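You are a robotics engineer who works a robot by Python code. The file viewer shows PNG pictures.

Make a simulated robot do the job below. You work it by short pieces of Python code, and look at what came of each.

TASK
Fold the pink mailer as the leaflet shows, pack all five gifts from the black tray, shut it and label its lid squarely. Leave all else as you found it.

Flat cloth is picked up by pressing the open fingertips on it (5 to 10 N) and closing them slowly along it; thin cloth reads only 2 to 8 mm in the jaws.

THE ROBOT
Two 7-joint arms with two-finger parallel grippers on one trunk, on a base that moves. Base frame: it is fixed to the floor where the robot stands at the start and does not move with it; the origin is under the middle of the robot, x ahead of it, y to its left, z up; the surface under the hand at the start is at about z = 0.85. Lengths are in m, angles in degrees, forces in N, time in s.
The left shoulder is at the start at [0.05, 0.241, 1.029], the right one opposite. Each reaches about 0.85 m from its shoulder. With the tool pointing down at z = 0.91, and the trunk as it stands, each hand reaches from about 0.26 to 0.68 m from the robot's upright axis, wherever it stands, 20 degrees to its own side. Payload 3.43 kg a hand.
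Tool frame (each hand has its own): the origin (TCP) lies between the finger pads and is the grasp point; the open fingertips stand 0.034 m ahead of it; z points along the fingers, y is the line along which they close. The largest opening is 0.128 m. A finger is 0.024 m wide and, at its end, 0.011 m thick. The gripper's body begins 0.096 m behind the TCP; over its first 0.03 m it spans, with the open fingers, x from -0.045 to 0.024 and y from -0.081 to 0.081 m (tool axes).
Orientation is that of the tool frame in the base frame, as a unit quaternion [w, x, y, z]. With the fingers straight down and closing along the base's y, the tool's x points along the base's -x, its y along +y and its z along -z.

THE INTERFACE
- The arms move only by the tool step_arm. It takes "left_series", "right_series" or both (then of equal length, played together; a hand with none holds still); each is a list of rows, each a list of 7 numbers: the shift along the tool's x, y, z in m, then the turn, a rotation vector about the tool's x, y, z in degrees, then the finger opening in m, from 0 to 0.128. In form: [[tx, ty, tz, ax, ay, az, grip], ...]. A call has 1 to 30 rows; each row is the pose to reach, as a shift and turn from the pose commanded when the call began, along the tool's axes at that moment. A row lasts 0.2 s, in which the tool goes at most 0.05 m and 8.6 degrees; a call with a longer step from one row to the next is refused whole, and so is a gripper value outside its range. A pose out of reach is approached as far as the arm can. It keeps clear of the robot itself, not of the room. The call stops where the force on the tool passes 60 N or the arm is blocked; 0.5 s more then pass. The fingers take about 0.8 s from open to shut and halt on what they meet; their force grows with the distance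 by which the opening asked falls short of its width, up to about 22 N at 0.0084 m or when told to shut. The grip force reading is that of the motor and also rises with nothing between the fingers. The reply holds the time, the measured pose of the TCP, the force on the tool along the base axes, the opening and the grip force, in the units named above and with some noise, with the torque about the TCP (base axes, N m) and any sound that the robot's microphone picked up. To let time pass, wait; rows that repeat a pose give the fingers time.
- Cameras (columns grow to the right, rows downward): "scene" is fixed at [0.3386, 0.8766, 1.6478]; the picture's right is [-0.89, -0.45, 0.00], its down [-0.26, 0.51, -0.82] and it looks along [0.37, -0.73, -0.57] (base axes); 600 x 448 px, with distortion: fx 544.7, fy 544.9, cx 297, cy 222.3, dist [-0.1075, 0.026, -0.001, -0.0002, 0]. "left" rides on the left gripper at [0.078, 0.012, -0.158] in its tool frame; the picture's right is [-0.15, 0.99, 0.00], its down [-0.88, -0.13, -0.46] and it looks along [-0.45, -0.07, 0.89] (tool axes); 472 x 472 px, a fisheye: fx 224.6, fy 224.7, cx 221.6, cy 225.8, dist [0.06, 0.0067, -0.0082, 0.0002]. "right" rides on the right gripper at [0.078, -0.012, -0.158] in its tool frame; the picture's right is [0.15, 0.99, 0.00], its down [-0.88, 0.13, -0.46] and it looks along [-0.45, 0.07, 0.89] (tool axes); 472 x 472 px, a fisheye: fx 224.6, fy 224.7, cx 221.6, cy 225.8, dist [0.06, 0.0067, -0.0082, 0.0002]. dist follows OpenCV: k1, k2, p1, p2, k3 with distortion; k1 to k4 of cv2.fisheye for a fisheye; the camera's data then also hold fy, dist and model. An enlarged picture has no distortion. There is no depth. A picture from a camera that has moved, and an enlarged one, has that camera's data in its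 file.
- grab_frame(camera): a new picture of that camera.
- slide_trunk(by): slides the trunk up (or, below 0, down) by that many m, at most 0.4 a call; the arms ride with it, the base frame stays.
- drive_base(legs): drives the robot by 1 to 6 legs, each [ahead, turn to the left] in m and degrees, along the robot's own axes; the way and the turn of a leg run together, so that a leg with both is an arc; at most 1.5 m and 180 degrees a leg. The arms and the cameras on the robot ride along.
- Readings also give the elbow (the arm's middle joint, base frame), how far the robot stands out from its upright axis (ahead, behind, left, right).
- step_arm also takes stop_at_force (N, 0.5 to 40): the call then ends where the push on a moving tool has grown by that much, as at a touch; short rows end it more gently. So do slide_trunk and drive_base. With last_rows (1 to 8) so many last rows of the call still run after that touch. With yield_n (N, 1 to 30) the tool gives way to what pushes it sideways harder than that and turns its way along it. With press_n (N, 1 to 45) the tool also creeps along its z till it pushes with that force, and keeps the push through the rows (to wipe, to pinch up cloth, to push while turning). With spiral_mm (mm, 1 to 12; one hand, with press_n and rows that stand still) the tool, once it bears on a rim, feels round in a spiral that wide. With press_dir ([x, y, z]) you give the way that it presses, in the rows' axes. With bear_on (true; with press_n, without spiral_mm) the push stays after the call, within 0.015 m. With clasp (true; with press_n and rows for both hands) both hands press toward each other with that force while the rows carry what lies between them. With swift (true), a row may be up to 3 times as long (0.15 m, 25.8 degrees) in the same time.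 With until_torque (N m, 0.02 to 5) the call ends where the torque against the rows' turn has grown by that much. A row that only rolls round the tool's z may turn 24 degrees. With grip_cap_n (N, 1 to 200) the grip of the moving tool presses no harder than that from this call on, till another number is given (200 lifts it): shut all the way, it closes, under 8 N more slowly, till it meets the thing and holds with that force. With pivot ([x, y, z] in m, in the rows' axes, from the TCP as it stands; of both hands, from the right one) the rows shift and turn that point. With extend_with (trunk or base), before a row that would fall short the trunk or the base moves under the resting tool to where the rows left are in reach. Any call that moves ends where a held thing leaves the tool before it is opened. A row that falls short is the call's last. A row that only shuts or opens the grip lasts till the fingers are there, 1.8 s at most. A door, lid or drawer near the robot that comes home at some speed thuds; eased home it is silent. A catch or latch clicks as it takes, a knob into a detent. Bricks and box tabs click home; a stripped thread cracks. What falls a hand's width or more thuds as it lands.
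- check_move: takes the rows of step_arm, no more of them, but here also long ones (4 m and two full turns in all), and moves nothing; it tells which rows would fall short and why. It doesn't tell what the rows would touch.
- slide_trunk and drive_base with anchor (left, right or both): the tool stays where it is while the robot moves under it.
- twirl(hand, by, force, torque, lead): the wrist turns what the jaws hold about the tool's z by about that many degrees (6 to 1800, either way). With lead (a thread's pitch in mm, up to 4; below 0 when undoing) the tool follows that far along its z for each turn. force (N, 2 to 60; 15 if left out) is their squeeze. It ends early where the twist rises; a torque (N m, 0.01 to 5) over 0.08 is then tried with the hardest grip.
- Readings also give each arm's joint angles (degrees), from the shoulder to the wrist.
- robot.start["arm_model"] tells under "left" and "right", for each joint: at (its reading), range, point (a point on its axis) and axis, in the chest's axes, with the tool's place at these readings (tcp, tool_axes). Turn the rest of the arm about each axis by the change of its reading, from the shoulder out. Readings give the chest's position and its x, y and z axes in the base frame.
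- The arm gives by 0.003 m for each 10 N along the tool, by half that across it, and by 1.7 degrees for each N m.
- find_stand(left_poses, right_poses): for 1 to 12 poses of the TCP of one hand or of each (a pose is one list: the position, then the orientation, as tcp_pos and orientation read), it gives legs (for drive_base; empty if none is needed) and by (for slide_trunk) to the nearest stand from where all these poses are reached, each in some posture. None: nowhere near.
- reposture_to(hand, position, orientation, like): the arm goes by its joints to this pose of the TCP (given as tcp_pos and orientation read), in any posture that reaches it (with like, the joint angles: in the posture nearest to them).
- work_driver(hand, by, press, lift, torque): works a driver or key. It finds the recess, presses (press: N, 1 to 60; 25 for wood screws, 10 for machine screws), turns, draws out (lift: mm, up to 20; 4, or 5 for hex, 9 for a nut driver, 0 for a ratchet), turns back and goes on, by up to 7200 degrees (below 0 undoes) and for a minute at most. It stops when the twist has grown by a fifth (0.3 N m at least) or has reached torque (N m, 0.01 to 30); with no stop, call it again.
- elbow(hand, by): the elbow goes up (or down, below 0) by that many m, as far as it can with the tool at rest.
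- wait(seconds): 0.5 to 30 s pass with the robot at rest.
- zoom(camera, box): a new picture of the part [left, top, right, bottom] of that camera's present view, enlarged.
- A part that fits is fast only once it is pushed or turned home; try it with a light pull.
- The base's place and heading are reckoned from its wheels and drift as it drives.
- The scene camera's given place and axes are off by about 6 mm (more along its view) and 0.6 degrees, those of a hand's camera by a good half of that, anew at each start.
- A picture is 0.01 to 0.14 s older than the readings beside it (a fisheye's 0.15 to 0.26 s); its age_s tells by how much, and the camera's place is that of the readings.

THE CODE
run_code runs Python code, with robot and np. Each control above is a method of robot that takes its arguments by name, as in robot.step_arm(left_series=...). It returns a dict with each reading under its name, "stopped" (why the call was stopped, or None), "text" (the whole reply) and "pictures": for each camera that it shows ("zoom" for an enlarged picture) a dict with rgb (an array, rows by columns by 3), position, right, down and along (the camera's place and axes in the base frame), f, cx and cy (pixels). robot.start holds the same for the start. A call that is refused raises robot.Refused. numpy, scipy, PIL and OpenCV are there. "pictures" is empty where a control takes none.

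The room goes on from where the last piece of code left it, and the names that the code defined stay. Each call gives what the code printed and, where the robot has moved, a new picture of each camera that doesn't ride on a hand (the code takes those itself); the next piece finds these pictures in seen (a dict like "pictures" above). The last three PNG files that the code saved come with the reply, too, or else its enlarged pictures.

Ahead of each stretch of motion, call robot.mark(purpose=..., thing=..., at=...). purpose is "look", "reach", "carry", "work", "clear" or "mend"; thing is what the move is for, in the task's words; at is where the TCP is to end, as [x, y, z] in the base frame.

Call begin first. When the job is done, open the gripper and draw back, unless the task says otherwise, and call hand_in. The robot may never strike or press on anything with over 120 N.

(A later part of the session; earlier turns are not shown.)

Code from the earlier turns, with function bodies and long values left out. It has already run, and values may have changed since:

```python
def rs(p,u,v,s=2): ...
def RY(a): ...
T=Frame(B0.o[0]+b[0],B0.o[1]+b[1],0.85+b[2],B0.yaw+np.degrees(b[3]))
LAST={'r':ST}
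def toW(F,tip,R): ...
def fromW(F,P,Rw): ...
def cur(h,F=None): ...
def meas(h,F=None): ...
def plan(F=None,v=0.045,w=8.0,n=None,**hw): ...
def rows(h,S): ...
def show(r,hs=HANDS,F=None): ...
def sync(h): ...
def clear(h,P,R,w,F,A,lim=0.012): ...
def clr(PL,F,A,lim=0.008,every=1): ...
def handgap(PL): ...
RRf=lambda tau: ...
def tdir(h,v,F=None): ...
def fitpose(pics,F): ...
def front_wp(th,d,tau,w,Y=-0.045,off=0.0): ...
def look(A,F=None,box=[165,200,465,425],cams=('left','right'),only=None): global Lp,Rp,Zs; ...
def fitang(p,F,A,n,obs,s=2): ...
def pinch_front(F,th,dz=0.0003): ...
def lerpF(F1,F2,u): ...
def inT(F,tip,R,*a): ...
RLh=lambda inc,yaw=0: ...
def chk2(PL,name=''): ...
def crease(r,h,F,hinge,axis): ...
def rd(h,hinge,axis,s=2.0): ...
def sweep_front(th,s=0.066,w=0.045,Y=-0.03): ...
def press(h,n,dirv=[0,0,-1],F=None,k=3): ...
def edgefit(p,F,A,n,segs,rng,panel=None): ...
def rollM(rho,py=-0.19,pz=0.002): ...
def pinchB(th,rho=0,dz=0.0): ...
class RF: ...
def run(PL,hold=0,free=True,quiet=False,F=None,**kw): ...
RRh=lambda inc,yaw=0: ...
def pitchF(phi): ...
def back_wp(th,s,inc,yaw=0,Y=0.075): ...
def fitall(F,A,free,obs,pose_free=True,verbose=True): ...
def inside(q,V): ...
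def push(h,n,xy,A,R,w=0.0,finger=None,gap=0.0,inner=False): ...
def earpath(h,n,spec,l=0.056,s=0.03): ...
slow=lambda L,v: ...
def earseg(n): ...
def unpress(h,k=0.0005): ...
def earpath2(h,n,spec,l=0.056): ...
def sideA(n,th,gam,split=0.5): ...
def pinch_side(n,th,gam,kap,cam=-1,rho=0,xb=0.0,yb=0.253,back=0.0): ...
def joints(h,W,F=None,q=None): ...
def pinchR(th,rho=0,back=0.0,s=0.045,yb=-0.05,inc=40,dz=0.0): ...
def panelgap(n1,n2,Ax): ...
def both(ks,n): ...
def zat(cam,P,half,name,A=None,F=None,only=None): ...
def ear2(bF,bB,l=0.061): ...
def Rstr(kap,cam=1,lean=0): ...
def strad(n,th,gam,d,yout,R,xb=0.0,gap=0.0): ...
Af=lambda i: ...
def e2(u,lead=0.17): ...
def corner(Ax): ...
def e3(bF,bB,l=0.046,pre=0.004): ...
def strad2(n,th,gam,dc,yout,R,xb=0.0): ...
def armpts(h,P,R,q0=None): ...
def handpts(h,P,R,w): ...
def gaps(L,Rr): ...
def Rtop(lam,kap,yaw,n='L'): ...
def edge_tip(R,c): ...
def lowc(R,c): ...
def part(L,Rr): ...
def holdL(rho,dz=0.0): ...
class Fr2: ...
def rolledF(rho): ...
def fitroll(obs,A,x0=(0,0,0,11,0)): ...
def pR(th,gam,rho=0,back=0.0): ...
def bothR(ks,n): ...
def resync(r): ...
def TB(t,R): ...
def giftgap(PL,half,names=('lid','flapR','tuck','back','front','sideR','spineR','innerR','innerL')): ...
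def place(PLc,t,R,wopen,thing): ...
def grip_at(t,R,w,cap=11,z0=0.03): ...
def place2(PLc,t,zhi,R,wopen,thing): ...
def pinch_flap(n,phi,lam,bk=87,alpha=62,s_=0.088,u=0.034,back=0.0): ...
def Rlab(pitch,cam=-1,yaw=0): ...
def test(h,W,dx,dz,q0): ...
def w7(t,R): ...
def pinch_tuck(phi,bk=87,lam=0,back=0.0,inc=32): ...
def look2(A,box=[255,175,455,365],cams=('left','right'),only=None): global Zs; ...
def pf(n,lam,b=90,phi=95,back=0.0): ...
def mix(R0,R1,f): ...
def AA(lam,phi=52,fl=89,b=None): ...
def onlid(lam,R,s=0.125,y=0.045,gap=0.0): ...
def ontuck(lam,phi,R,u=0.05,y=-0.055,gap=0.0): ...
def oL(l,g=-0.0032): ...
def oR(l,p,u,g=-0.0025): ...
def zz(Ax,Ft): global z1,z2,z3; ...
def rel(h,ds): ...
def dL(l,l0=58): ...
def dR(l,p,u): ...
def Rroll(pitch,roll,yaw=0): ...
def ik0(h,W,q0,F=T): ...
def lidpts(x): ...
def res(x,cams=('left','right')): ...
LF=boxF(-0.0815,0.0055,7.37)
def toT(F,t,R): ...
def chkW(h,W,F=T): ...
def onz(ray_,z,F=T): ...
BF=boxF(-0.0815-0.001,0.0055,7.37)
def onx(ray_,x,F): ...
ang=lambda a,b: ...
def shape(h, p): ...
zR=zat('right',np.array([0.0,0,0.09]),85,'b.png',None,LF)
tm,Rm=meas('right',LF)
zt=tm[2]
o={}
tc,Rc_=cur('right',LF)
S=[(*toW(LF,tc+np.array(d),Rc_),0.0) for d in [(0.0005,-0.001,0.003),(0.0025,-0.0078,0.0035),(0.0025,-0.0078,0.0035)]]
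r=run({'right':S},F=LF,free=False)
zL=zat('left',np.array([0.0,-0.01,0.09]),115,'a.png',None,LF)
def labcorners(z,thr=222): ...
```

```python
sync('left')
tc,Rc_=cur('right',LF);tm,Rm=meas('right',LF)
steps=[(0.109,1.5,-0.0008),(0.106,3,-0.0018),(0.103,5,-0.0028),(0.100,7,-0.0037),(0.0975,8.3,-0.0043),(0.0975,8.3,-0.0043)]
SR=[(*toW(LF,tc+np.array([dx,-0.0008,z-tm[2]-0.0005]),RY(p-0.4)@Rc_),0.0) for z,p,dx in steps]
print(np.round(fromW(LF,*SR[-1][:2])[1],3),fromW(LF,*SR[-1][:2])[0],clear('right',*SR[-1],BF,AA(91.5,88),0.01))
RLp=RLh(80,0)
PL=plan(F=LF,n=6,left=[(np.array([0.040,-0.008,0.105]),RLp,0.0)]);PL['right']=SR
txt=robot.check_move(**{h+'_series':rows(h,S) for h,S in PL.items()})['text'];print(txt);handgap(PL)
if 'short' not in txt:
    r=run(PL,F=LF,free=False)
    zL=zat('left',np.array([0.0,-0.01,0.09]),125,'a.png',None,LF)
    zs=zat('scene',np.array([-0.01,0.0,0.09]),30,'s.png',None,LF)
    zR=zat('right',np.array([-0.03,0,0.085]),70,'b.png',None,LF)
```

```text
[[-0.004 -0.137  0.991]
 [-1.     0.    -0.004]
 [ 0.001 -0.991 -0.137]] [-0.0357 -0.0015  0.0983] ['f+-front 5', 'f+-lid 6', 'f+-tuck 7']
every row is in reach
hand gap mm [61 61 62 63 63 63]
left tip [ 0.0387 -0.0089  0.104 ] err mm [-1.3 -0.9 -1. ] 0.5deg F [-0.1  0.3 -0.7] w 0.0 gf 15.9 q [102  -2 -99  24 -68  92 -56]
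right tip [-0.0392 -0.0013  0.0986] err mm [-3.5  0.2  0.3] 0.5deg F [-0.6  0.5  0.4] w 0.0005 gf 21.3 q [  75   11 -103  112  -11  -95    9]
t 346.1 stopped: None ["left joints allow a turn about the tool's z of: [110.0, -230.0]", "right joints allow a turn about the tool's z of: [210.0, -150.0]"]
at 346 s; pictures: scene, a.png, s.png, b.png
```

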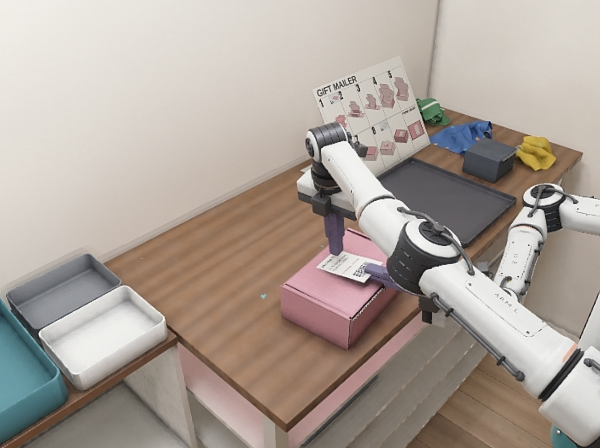

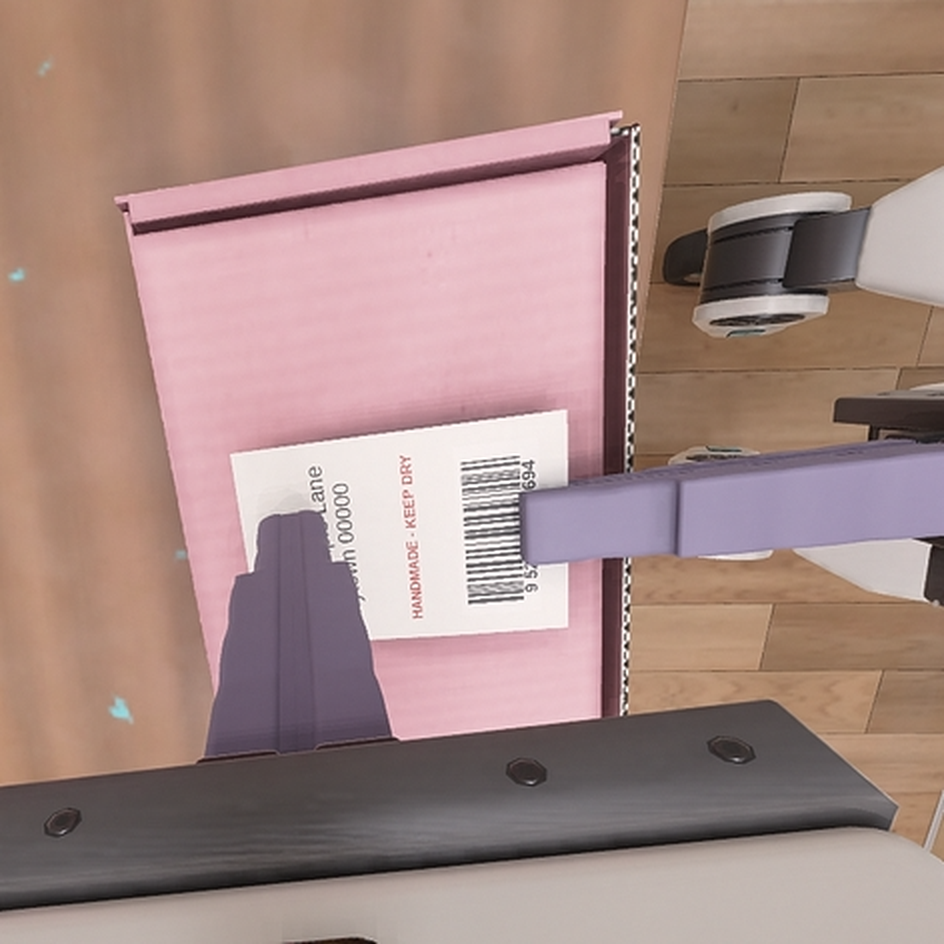

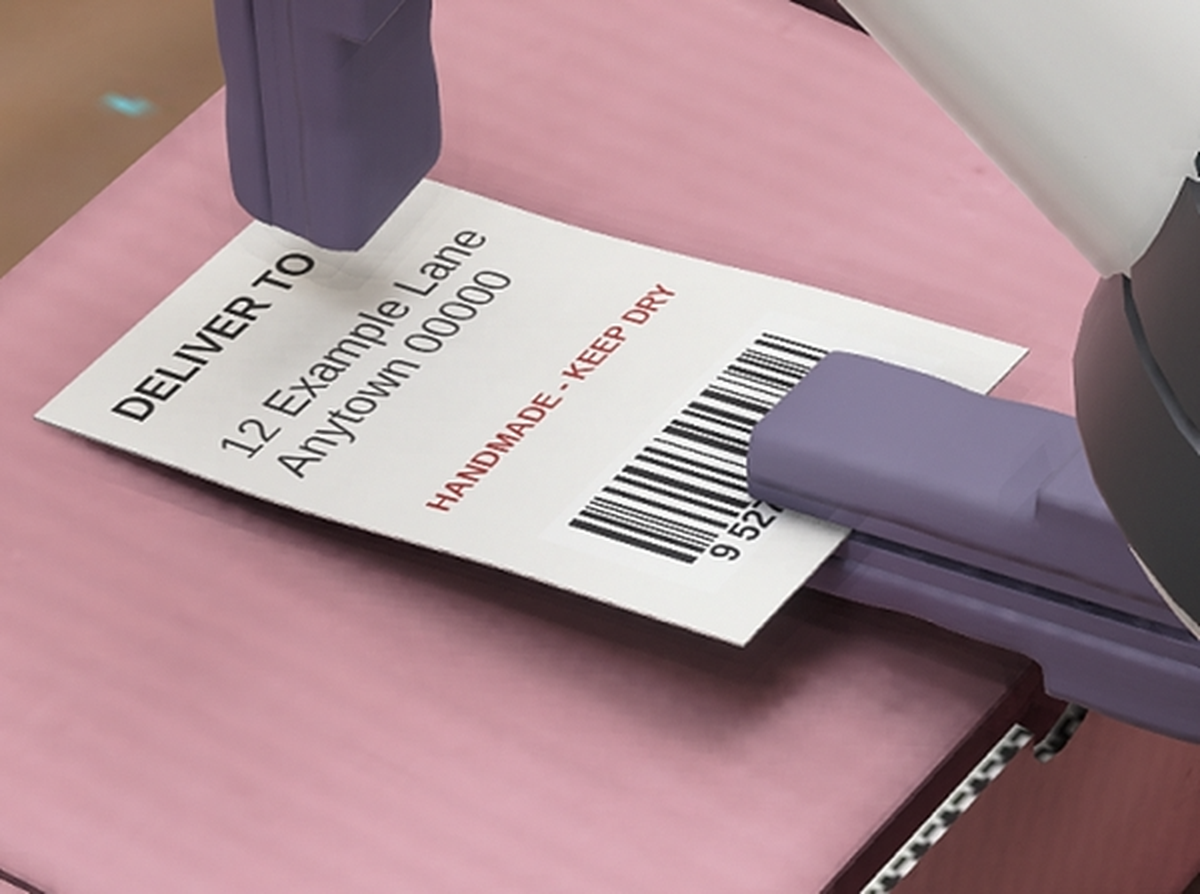

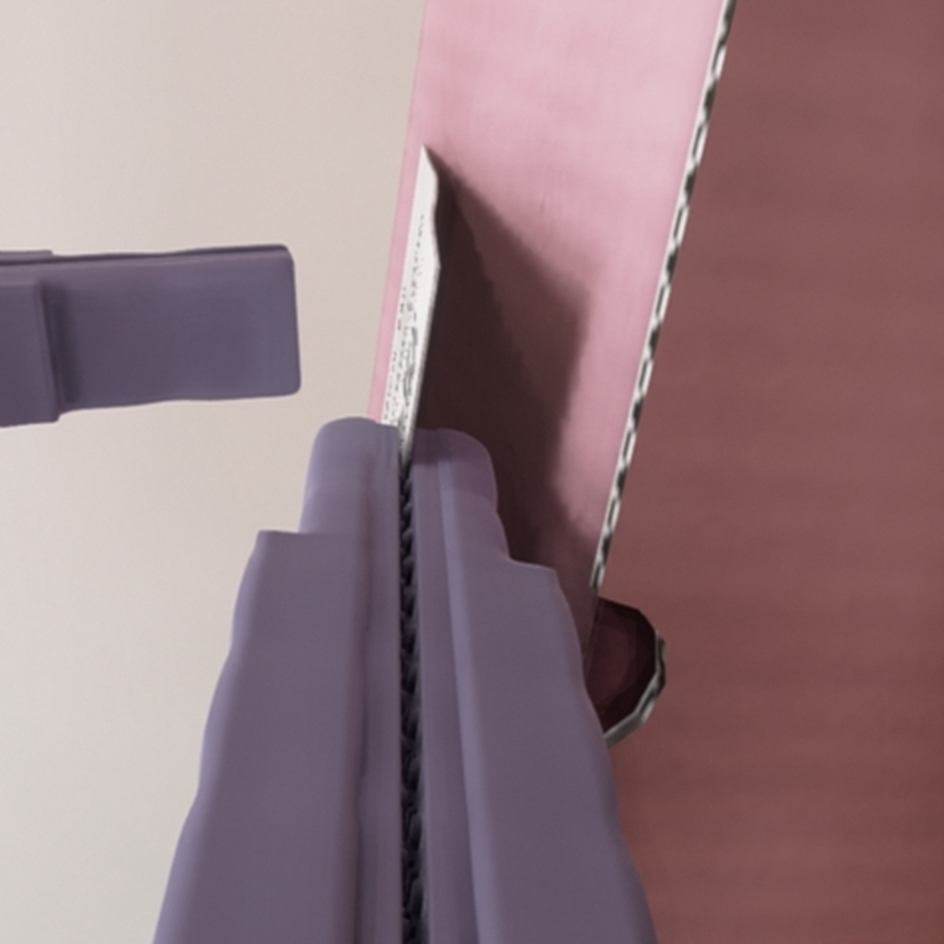

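```python
tm,Rm=meas('right',LF);zt=tm[2]+0.0025
o={}
for nm,pxl,z in [('NR',(567,409),zt),('NL',(568,627),zt),('L2',(370,640),0.0895),('FR',(231,453),0.0832),
   ('lid BR',(133,235),0.0838),('lid FR',(606,161),0.0795),('lid F2',(602,716),0.0795),('hinge out1',(129,236),0.0835),('hinge out2',(213,690),0.0835)]:
    o[nm]=onz(rs(zL,*pxl),z,LF);print(nm,o[nm])
print('label near edge',ang('NR','NL')-90,'side',ang('NR','FR'),'lid front',ang('lid FR','lid F2')-90,'lid right',ang('lid FR','lid BR'),'hinge',ang('hinge out1','hinge out2')-90)
print('label Yc',(o['NR'][1]+o['NL'][1])/2,'lid Yc',(o['lid FR'][1]+o['lid BR'][1])/2+0.1122,'lid Xc',(o['lid FR'][0]+o['lid F2'][0]+o['hinge out1'][0]+o['hinge out2'][0])/4,'label Xc',o['FR'][0]-0.0575)
```

```text
NR [-0.0538 -0.0416  0.1011]
NL [-0.0534  0.0334  0.1011]
L2 [0.0158 0.0336 0.0895]
FR [ 0.0574 -0.042   0.0832]
lid BR [ 0.0775 -0.1151  0.0838]
lid FR [-0.0753 -0.1145  0.0795]
lid F2 [-0.0753  0.0833  0.0795]
hinge out1 [ 0.079  -0.115   0.0835]
hinge out2 [0.08   0.049  0.0835]
label near edge -0.2801798030817082 side -0.19837867240628249 lid front 0.0009998559050643507 lid right -0.2072742133316933 hinge -0.34629932626876325
label Yc -0.00411100450642872 lid Yc -0.002586575781351047 lid Xc 0.0020645472304798886 label Xc -0.00010496205755925608
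at 346 s; pictures: none, as the robot has not moved
```

```python
tl,Rl=cur('left',LF);tc,Rc_=cur('right',LF)
robot.mark(purpose='work',thing='label (press on)',at=[float(x) for x in toW(LF,np.array([0.04,-0.008,0.085]),Rl)[0]])
zs_=[0.100,0.095,0.091,0.088,0.086,0.084,0.082,0.080]
SL=[(*toW(LF,np.array([0.041,-0.008,z]),Rl),0.0) for z in zs_]
SR=[(*toW(LF,tc+np.array([0.0018,0.0014,0.0]),Rc_),0.0)]*len(SL)
r=run({'left':SL,'right':SR},F=LF,free=False,stop_at_force=6)
zs=zat('scene',np.array([-0.01,0.0,0.09]),30,'s.png',None,LF)
zR=zat('right',np.array([-0.03,0,0.085]),70,'b.png',None,LF)
```

```text
left tip [ 0.0398 -0.0069  0.085 ] err mm [-0.1  0.1 -0. ] 0.4deg F [-1.1 -0.1  1.3] w 0.0 gf 15.8 q [ 100   -1 -100   26  -69   90  -55]
right tip [-0.037   0.0009  0.0983] err mm [-0.   0.2 -0.2] 0.5deg F [ 0.5 -0.5 -0.6] w 0.0005 gf 21.7 q [  75   10 -103  111  -10  -95    9]
t 348.3 stopped: stopped in row 8 (left hand): the force on the tool changed by as much as was asked; the commanded pose now lies on the row's line, as far along as the tool got ["left joints allow a turn about the tool's z of: [120.0, -230.0]", "right joints allow a turn about the tool's z of: [210.0, -150.0]", "stopped in row 8 (left hand): the force on the tool changed by as much as was asked; the commanded pose now lies on the row's line, as far along as the tool got"]
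at 348 s; pictures: scene, s.png, b.png
```

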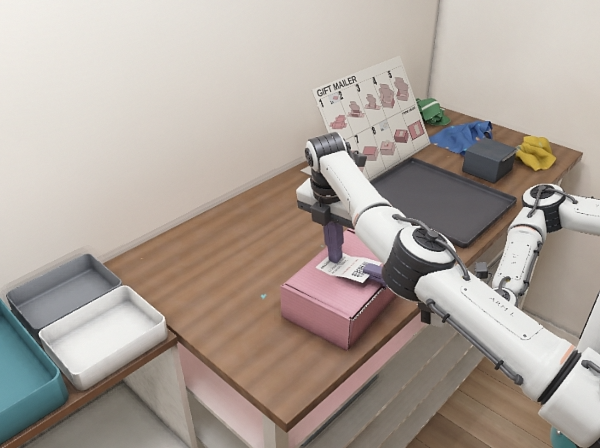

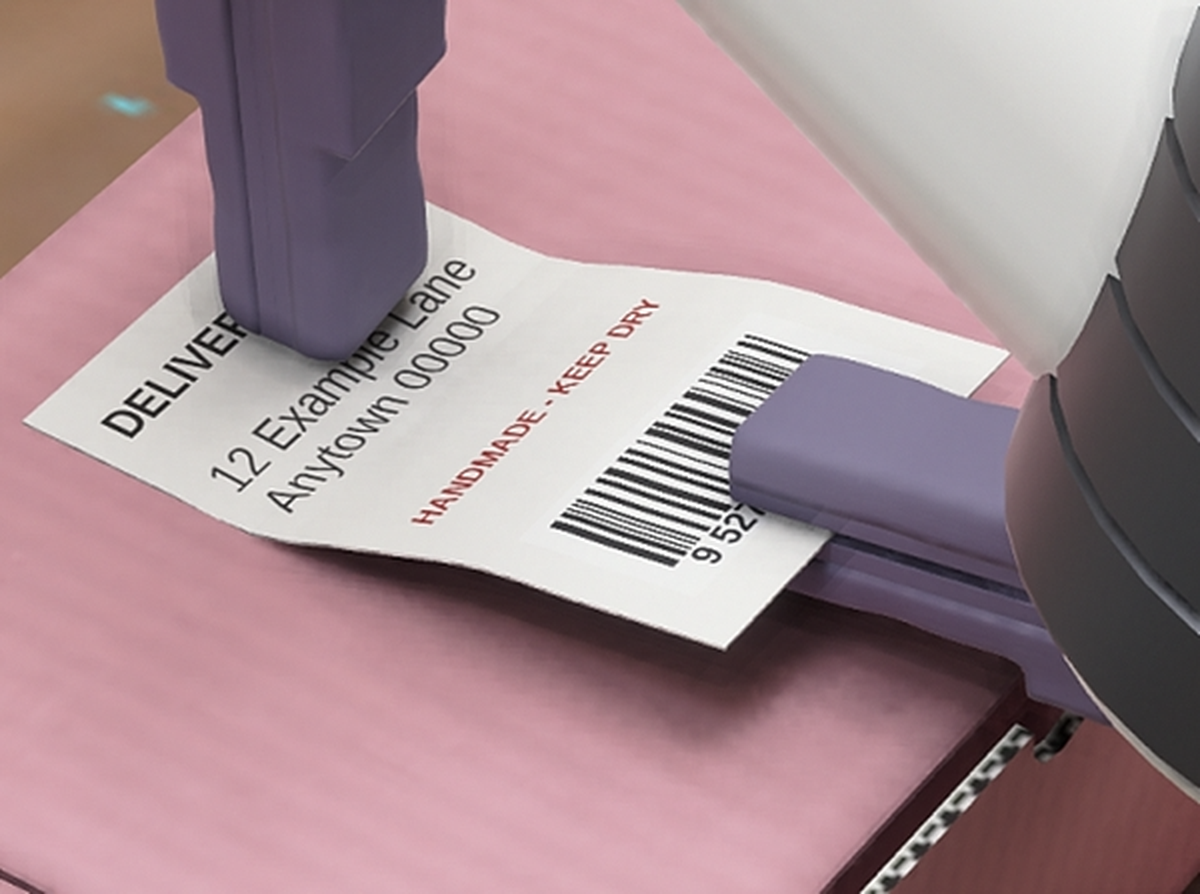

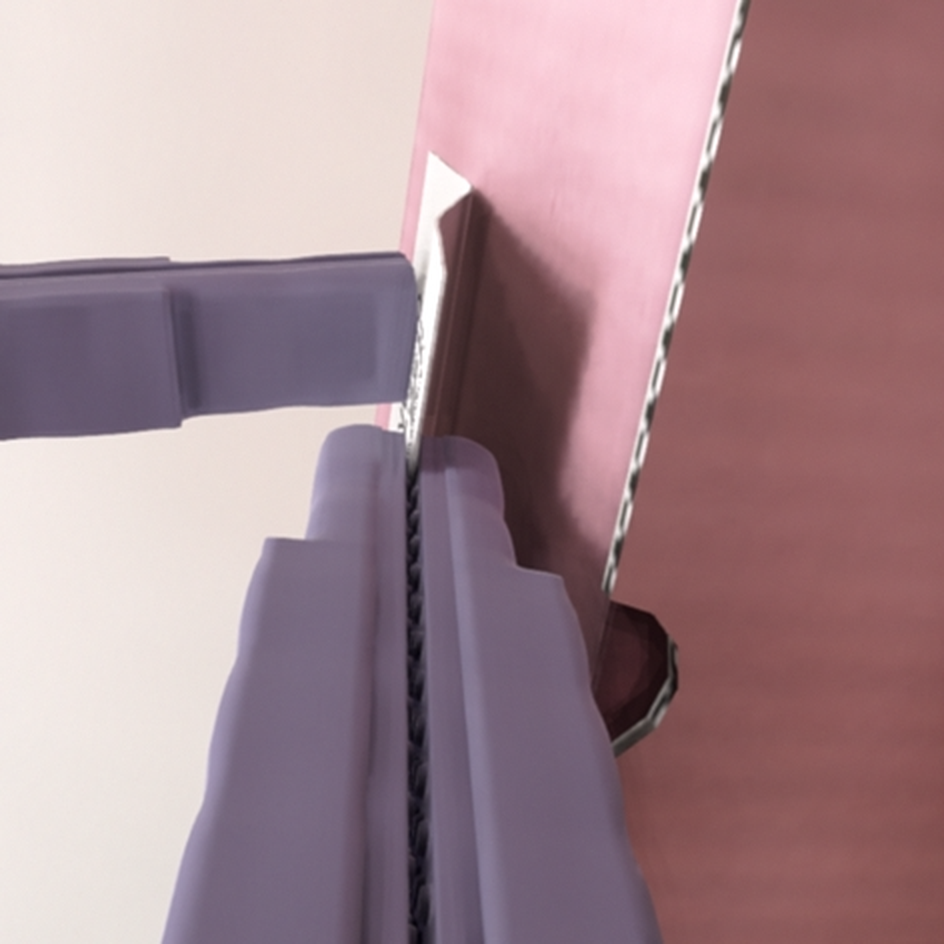

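```python
tl,Rl=cur('left',LF);tc,Rc_=cur('right',LF)
Pl=(*toW(LF,tl+[0,0,-0.0032],Rl),0.0)
Pr=toW(LF,tc+[0,0,0.001],Rc_)
r=run({'left':[Pl,Pl],'right':[(*Pr,0.0),(*Pr,0.0)]},F=LF,free=False)
if r['left_force'][2]>3:
    robot.mark(purpose='clear',thing='label',at=[float(x) for x in toW(LF,np.array([-0.10,0,0.115]),Rc_)[0]])
    z=Rc_[:,2]
    S=[(*Pr,0.007)]+[(*toW(LF,tc+[0,0,0.001]-d*z,Rc_),0.007) for d in (0.006,0.014,0.024,0.038)]+[(*toW(LF,tc+[0,0,0.006]-0.06*z,Rc_),0.007)]
    print(robot.check_move(right_series=rows('right',S))['text'])
    r=run({'right':S},F=LF,free=False)
zs=zat('scene',np.array([-0.01,0.0,0.09]),30,'s.png',None,LF)
zR=zat('right',np.array([-0.02,0,0.085]),60,'b.png',None,LF)
zL=zat('left',np.array([0.0,-0.01,0.09]),125,'a.png',None,LF)
```

```text
left tip [ 0.0398 -0.0069  0.0849] err mm [-0.1  0.1  3.1] 0.3deg F [-0.7  0.4  7.6] w 0.0 gf 15.7 q [ 100   -1 -100   27  -69   89  -55]
right tip [-0.0362 -0.0003  0.0984] err mm [ 0.8 -1.  -1.1] 0.5deg F [ 1.5 -0.4 -0.6] w 0.0005 gf 22.3 q [  75   10 -102  111  -10  -95    9]
t 348.9 stopped: None ["left joints allow a turn about the tool's z of: [120.0, -230.0]", "right joints allow a turn about the tool's z of: [210.0, -150.0]"]
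every row is in reach
left tip [ 0.0397 -0.0068  0.0849] err mm [-0.3  0.2  3.1] 0.3deg F [0.2 0.4 7.3] w 0.0 gf 15.9 q [ 100   -1 -100   27  -69   89  -55]
right tip [-0.0956  0.0002  0.1132] err mm [ 0.8 -0.7  0.5] 0.4deg F [-0.2 -0.2 -1.1] w 0.0063 gf 0.0 q [  74    9 -103  122  -12 -107    8]
t 351.9 stopped: None ["right joints allow a turn about the tool's z of: [210.0, -150.0]"]
at 352 s; pictures: scene, s.png, b.png, a.png
```

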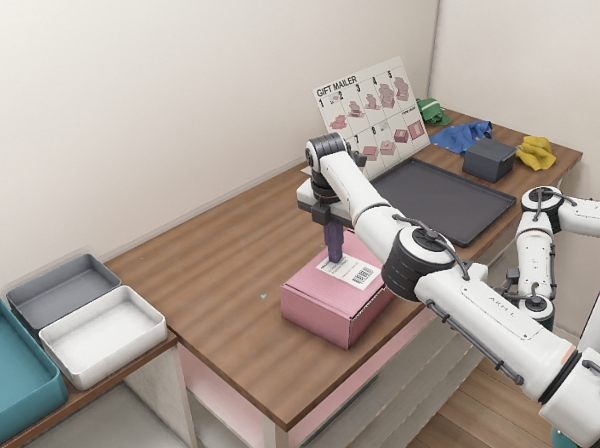

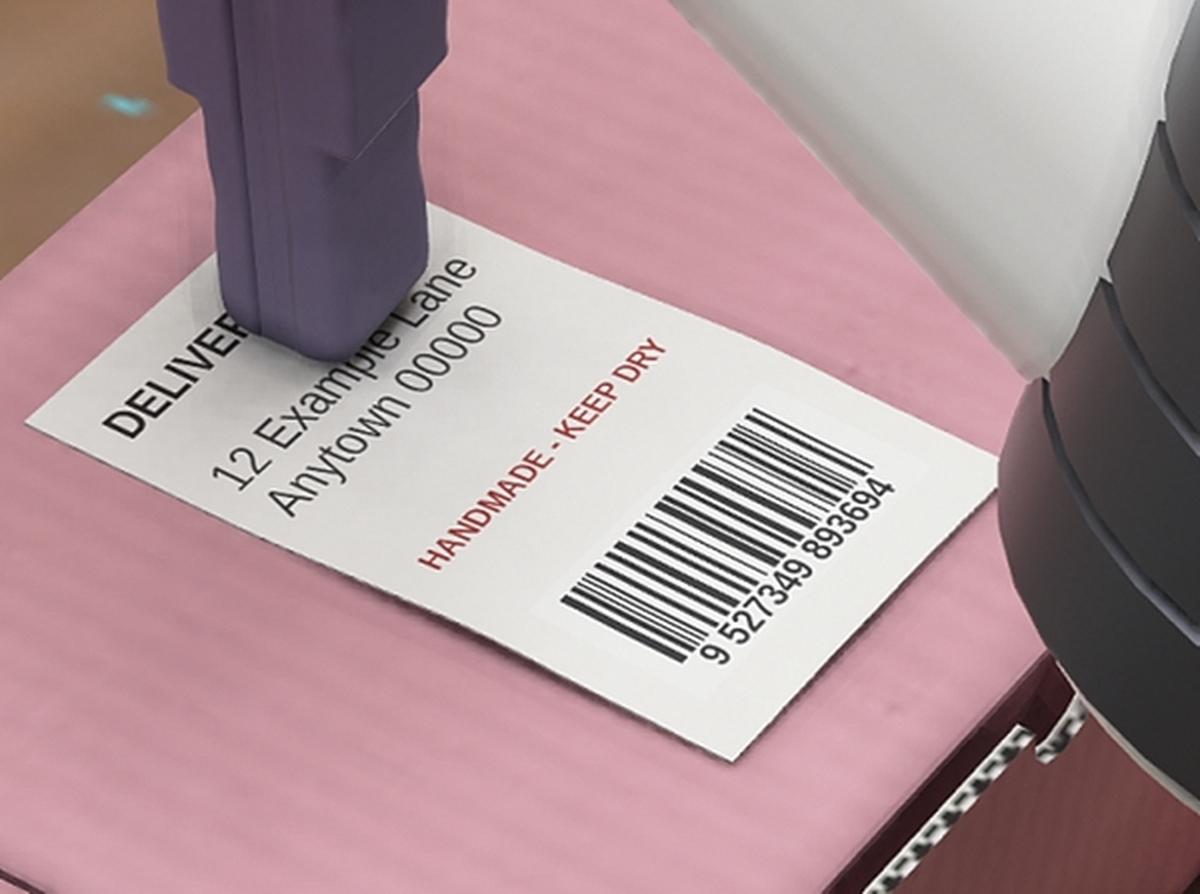

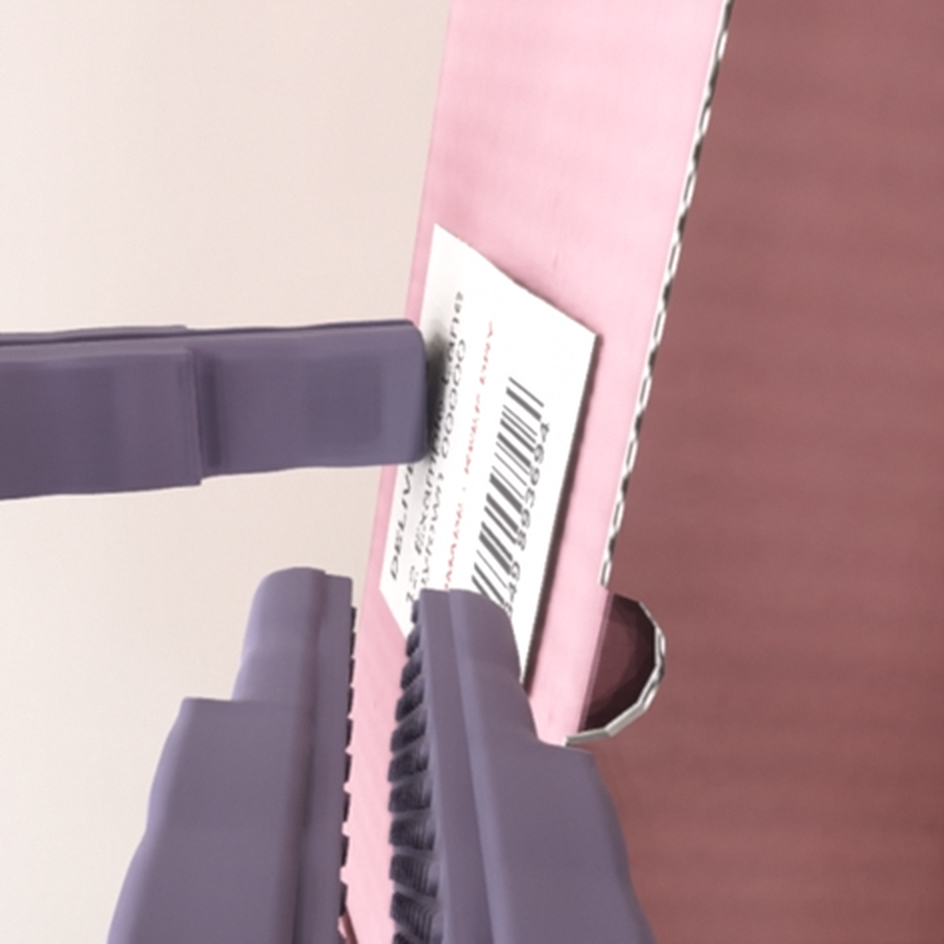

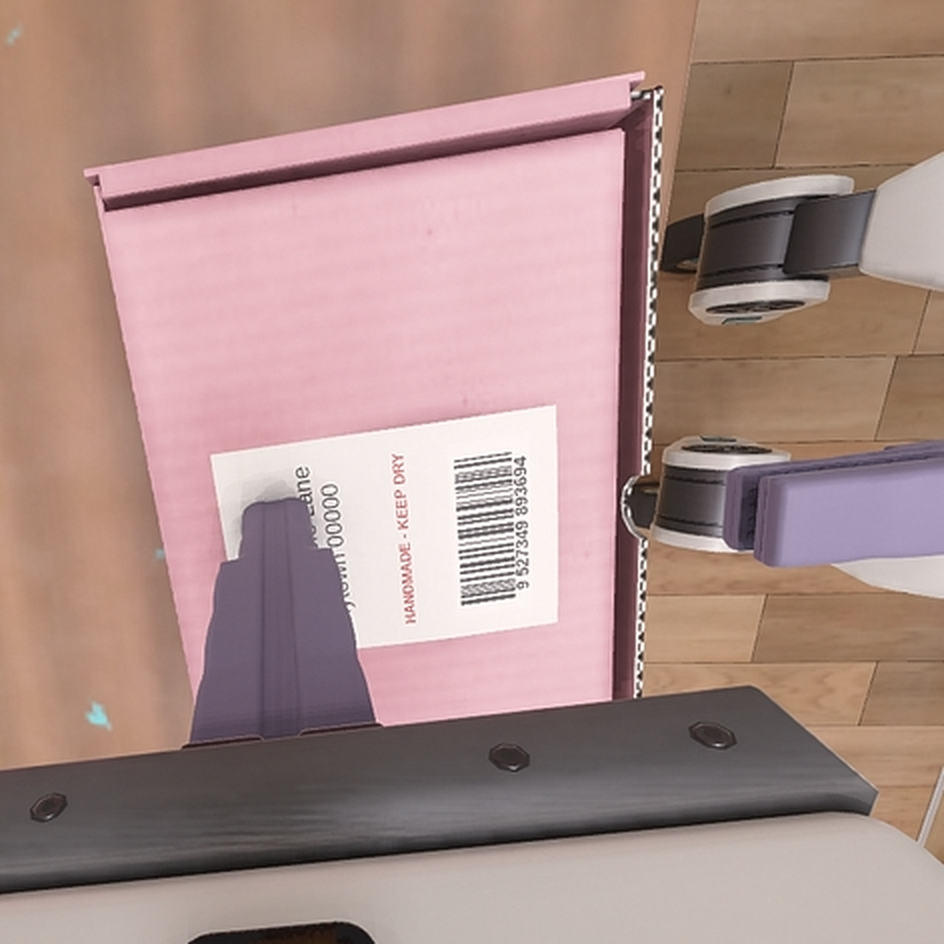

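```python
tl,Rl=cur('left',LF)
robot.mark(purpose='work',thing='label (press on)',at=[float(x) for x in toW(LF,np.array([0.001,-0.008,0.0838]),Rl)[0]])
def LP(x,z): return (*toW(LF,np.array([x,tl[1]-0.001,z]),Rl),0.0)
S=[LP(0.04,0.089),LP(0.03,0.094),LP(0.010,0.094),LP(0.002,0.089),LP(0.002,0.0845),LP(0.002,0.0808),LP(0.002,0.0808),LP(0.002,0.0808)]
handgap({'left':S})
r=run({'left':S},F=LF,free=False)
zs=zat('scene',np.array([-0.01,0.0,0.09]),30,'s.png',None,LF)
zR=zat('right',np.array([-0.02,0,0.085]),60,'b.png',None,LF)
```

```text
hand gap mm [107 106  88  80  80  80  80  80]
left tip [ 0.0012 -0.0101  0.0841] err mm [-0.8 -2.   3.3] 0.3deg F [ 0.1 -0.6  7.5] w 0.0 gf 16.0 q [102   9 -99  51 -69  85 -42]
right tip [-0.0956  0.0003  0.1131] err mm [ 0.8 -0.6  0.4] 0.4deg F [ 0.4 -0.5  0.3] w 0.0063 gf 0.0 q [  74    9 -104  122  -12 -107    8]
t 353.6 stopped: None ["left joints allow a turn about the tool's z of: [130.0, -220.0]"]
at 354 s; pictures: scene, s.png, b.png
```

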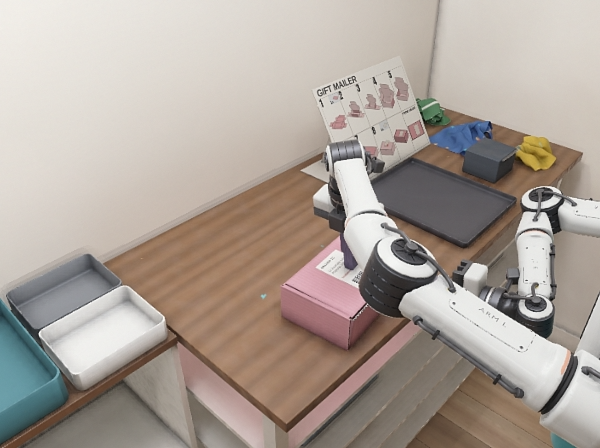

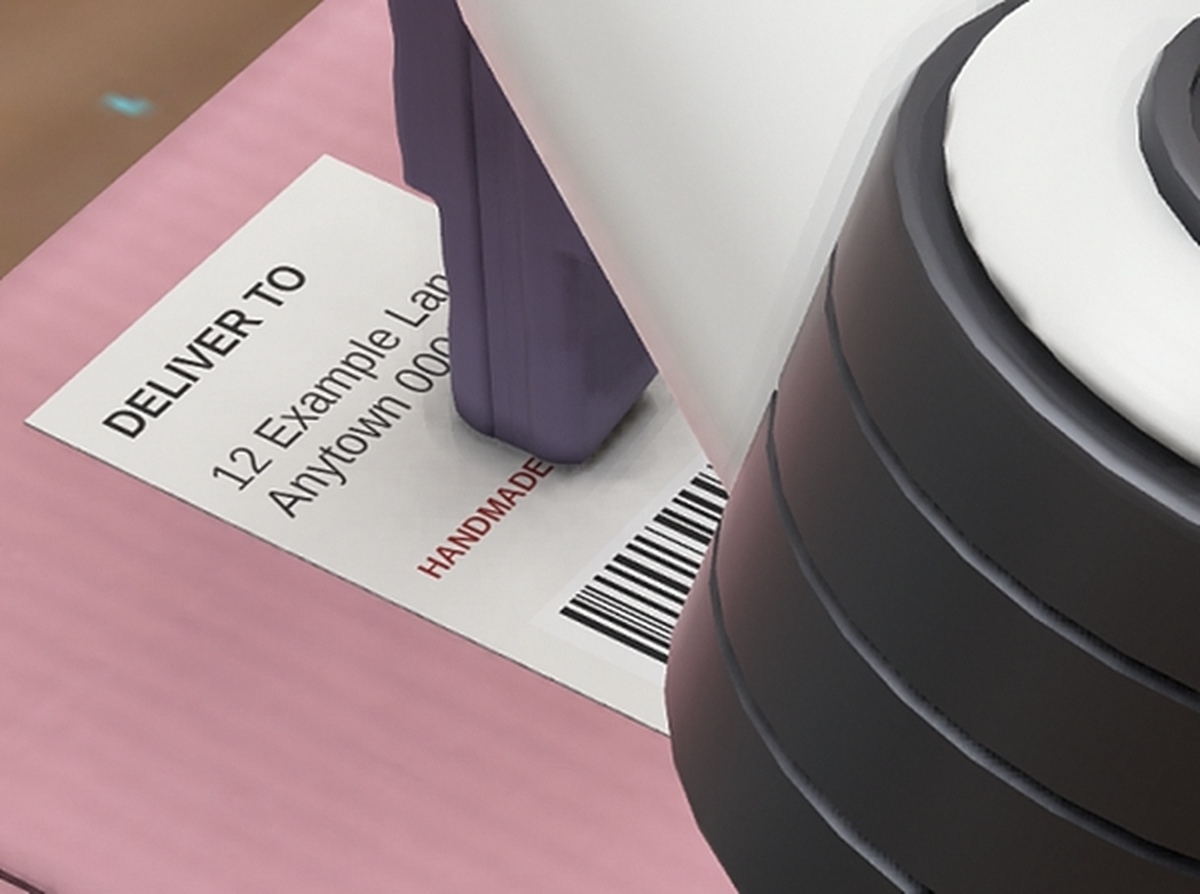

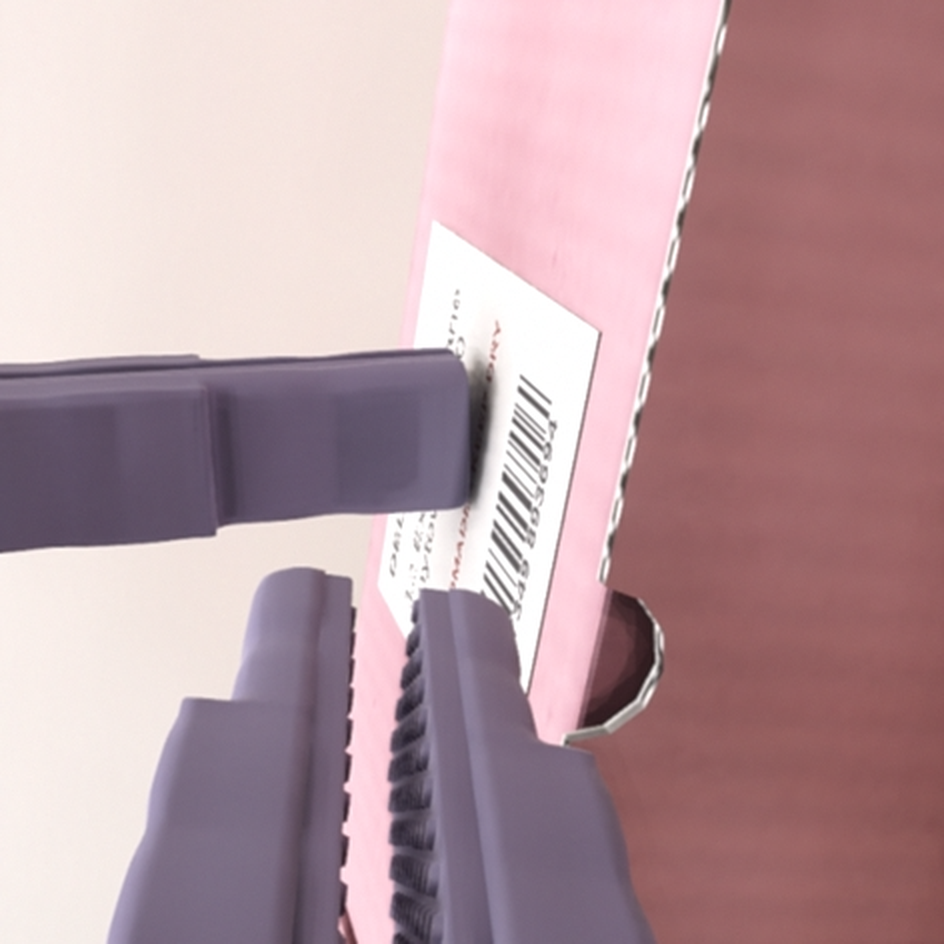

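```python
robot.mark(purpose='work',thing='label (press on)',at=[float(x) for x in toW(LF,np.array([-0.038,-0.008,0.083]),Rl)[0]])
S=[LP(0.002,0.088),LP(-0.008,0.093),LP(-0.029,0.093),LP(-0.037,0.088),LP(-0.037,0.0835),LP(-0.037,0.0798),LP(-0.037,0.0798),LP(-0.037,0.0798),LP(-0.037,0.0798)]
handgap({'left':S})
r=run({'left':S},F=LF,free=False)
print(T.l(np.array(r['left_elbow'])))
zR=zat('right',np.array([-0.02,0,0.085]),60,'b.png',None,LF)
```

```text
hand gap mm [80 70 49 41 41 41 41 41 41]
left tip [-0.0362 -0.0084  0.0827] err mm [ 0.8 -0.3  2.9] 0.3deg F [ 0.1 -0.1  5.7] w 0.0 gf 16.1 q [104  15 -99  66 -70  82 -33]
right tip [-0.0955  0.0003  0.1128] err mm [ 1.  -0.6  0.1] 0.5deg F [-0.4  0.7  0.6] w 0.0063 gf 0.1 q [  74    9 -103  122  -12 -107    8]
t 355.5 stopped: None ["left joints allow a turn about the tool's z of: [140.0, -220.0]"]
[-0.3265  0.255   0.3402]
at 356 s; pictures: scene, b.png
```

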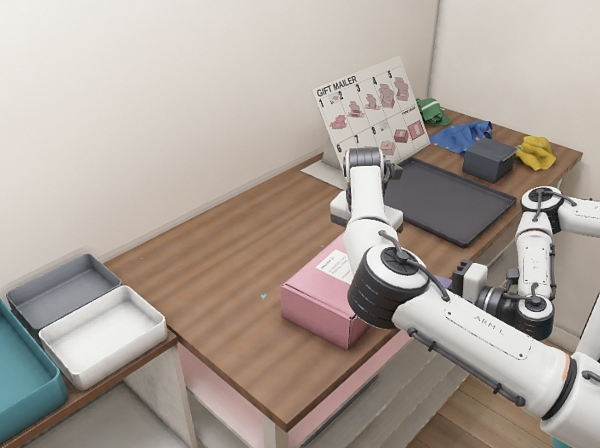

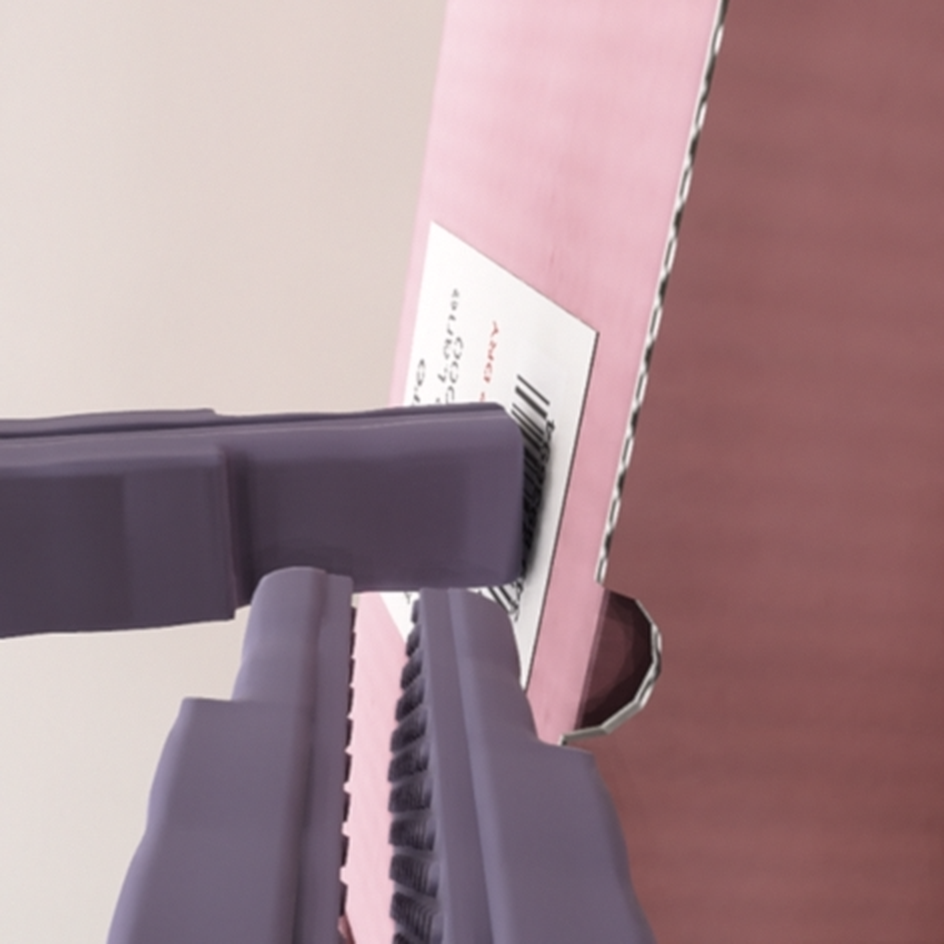

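```python
r=run({'left':[LP(-0.037,0.0784)]*3},F=LF,free=False)
WL=[(np.array([-0.037,-0.008,0.10]),Rl,0.0,0.012),(np.array([-0.045,0.03,0.16]),RLh(72,0),0.04,0.035),(np.array([-0.075,0.14,0.24]),RLh(58,5),0.09)]
robot.mark(purpose='clear',thing='labelled mailer',at=[float(x) for x in toW(LF,WL[-1][0],WL[-1][1])[0]])
PL=plan(F=LF,left=WL);PL['left']=[(P,R,0.0 if g<0.01 else 0.09) for P,R,g in PL['left']]
txt=robot.check_move(left_series=rows('left',PL['left']))['text'];print(txt);handgap(PL)
if 'short' not in txt:
    r=run(dict(left=PL['left']+[PL['left'][-1]]),F=LF)
    zR=zat('right',np.array([-0.02,0,0.085]),60,'b.png',None,LF)
    zL=zat('left',np.array([0.0,0.0,0.085]),85,'a.png',None,LF)
    zs=zat('scene',np.array([-0.0,0.0,0.06]),62,'s.png',None,LF)
```

```text
left tip [-0.0363 -0.0084  0.0827] err mm [ 0.7 -0.4  4.3] 0.3deg F [0.2 0.  7.9] w 0.0 gf 16.4 q [104  15 -99  66 -70  82 -33]
right tip [-0.0956  0.0004  0.1129] err mm [ 0.8 -0.5  0.2] 0.5deg F [ 0.2 -0.8 -0.1] w 0.0063 gf 0.1 q [  74    9 -103  122  -12 -107    8]
t 356.2 stopped: None ["left joints allow a turn about the tool's z of: [140.0, -220.0]"]
every row is in reach
hand gap mm [ 41  41   1  24  51  84 117 137]
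left tip [-0.075   0.1394  0.2393] err mm [ 0.1 -0.3 -0.2] 0.5deg F [-0.6  0.4  0.5] w 0.0902 gf 0.1 q [113  52 -86  87 -57  87 -36]
right tip [-0.0954 -0.0002  0.1115] err mm [ 1.  -1.1 -1.2] 0.5deg F [-0.1  0.3  0.1] w 0.0063 gf 0.2 q [  74    9 -103  122  -12 -107    8]
t 358.4 stopped: None ["left joints allow a turn about the tool's z of: [140.0, -230.0]"]
at 358 s; pictures: scene, b.png, a.png, s.png
```

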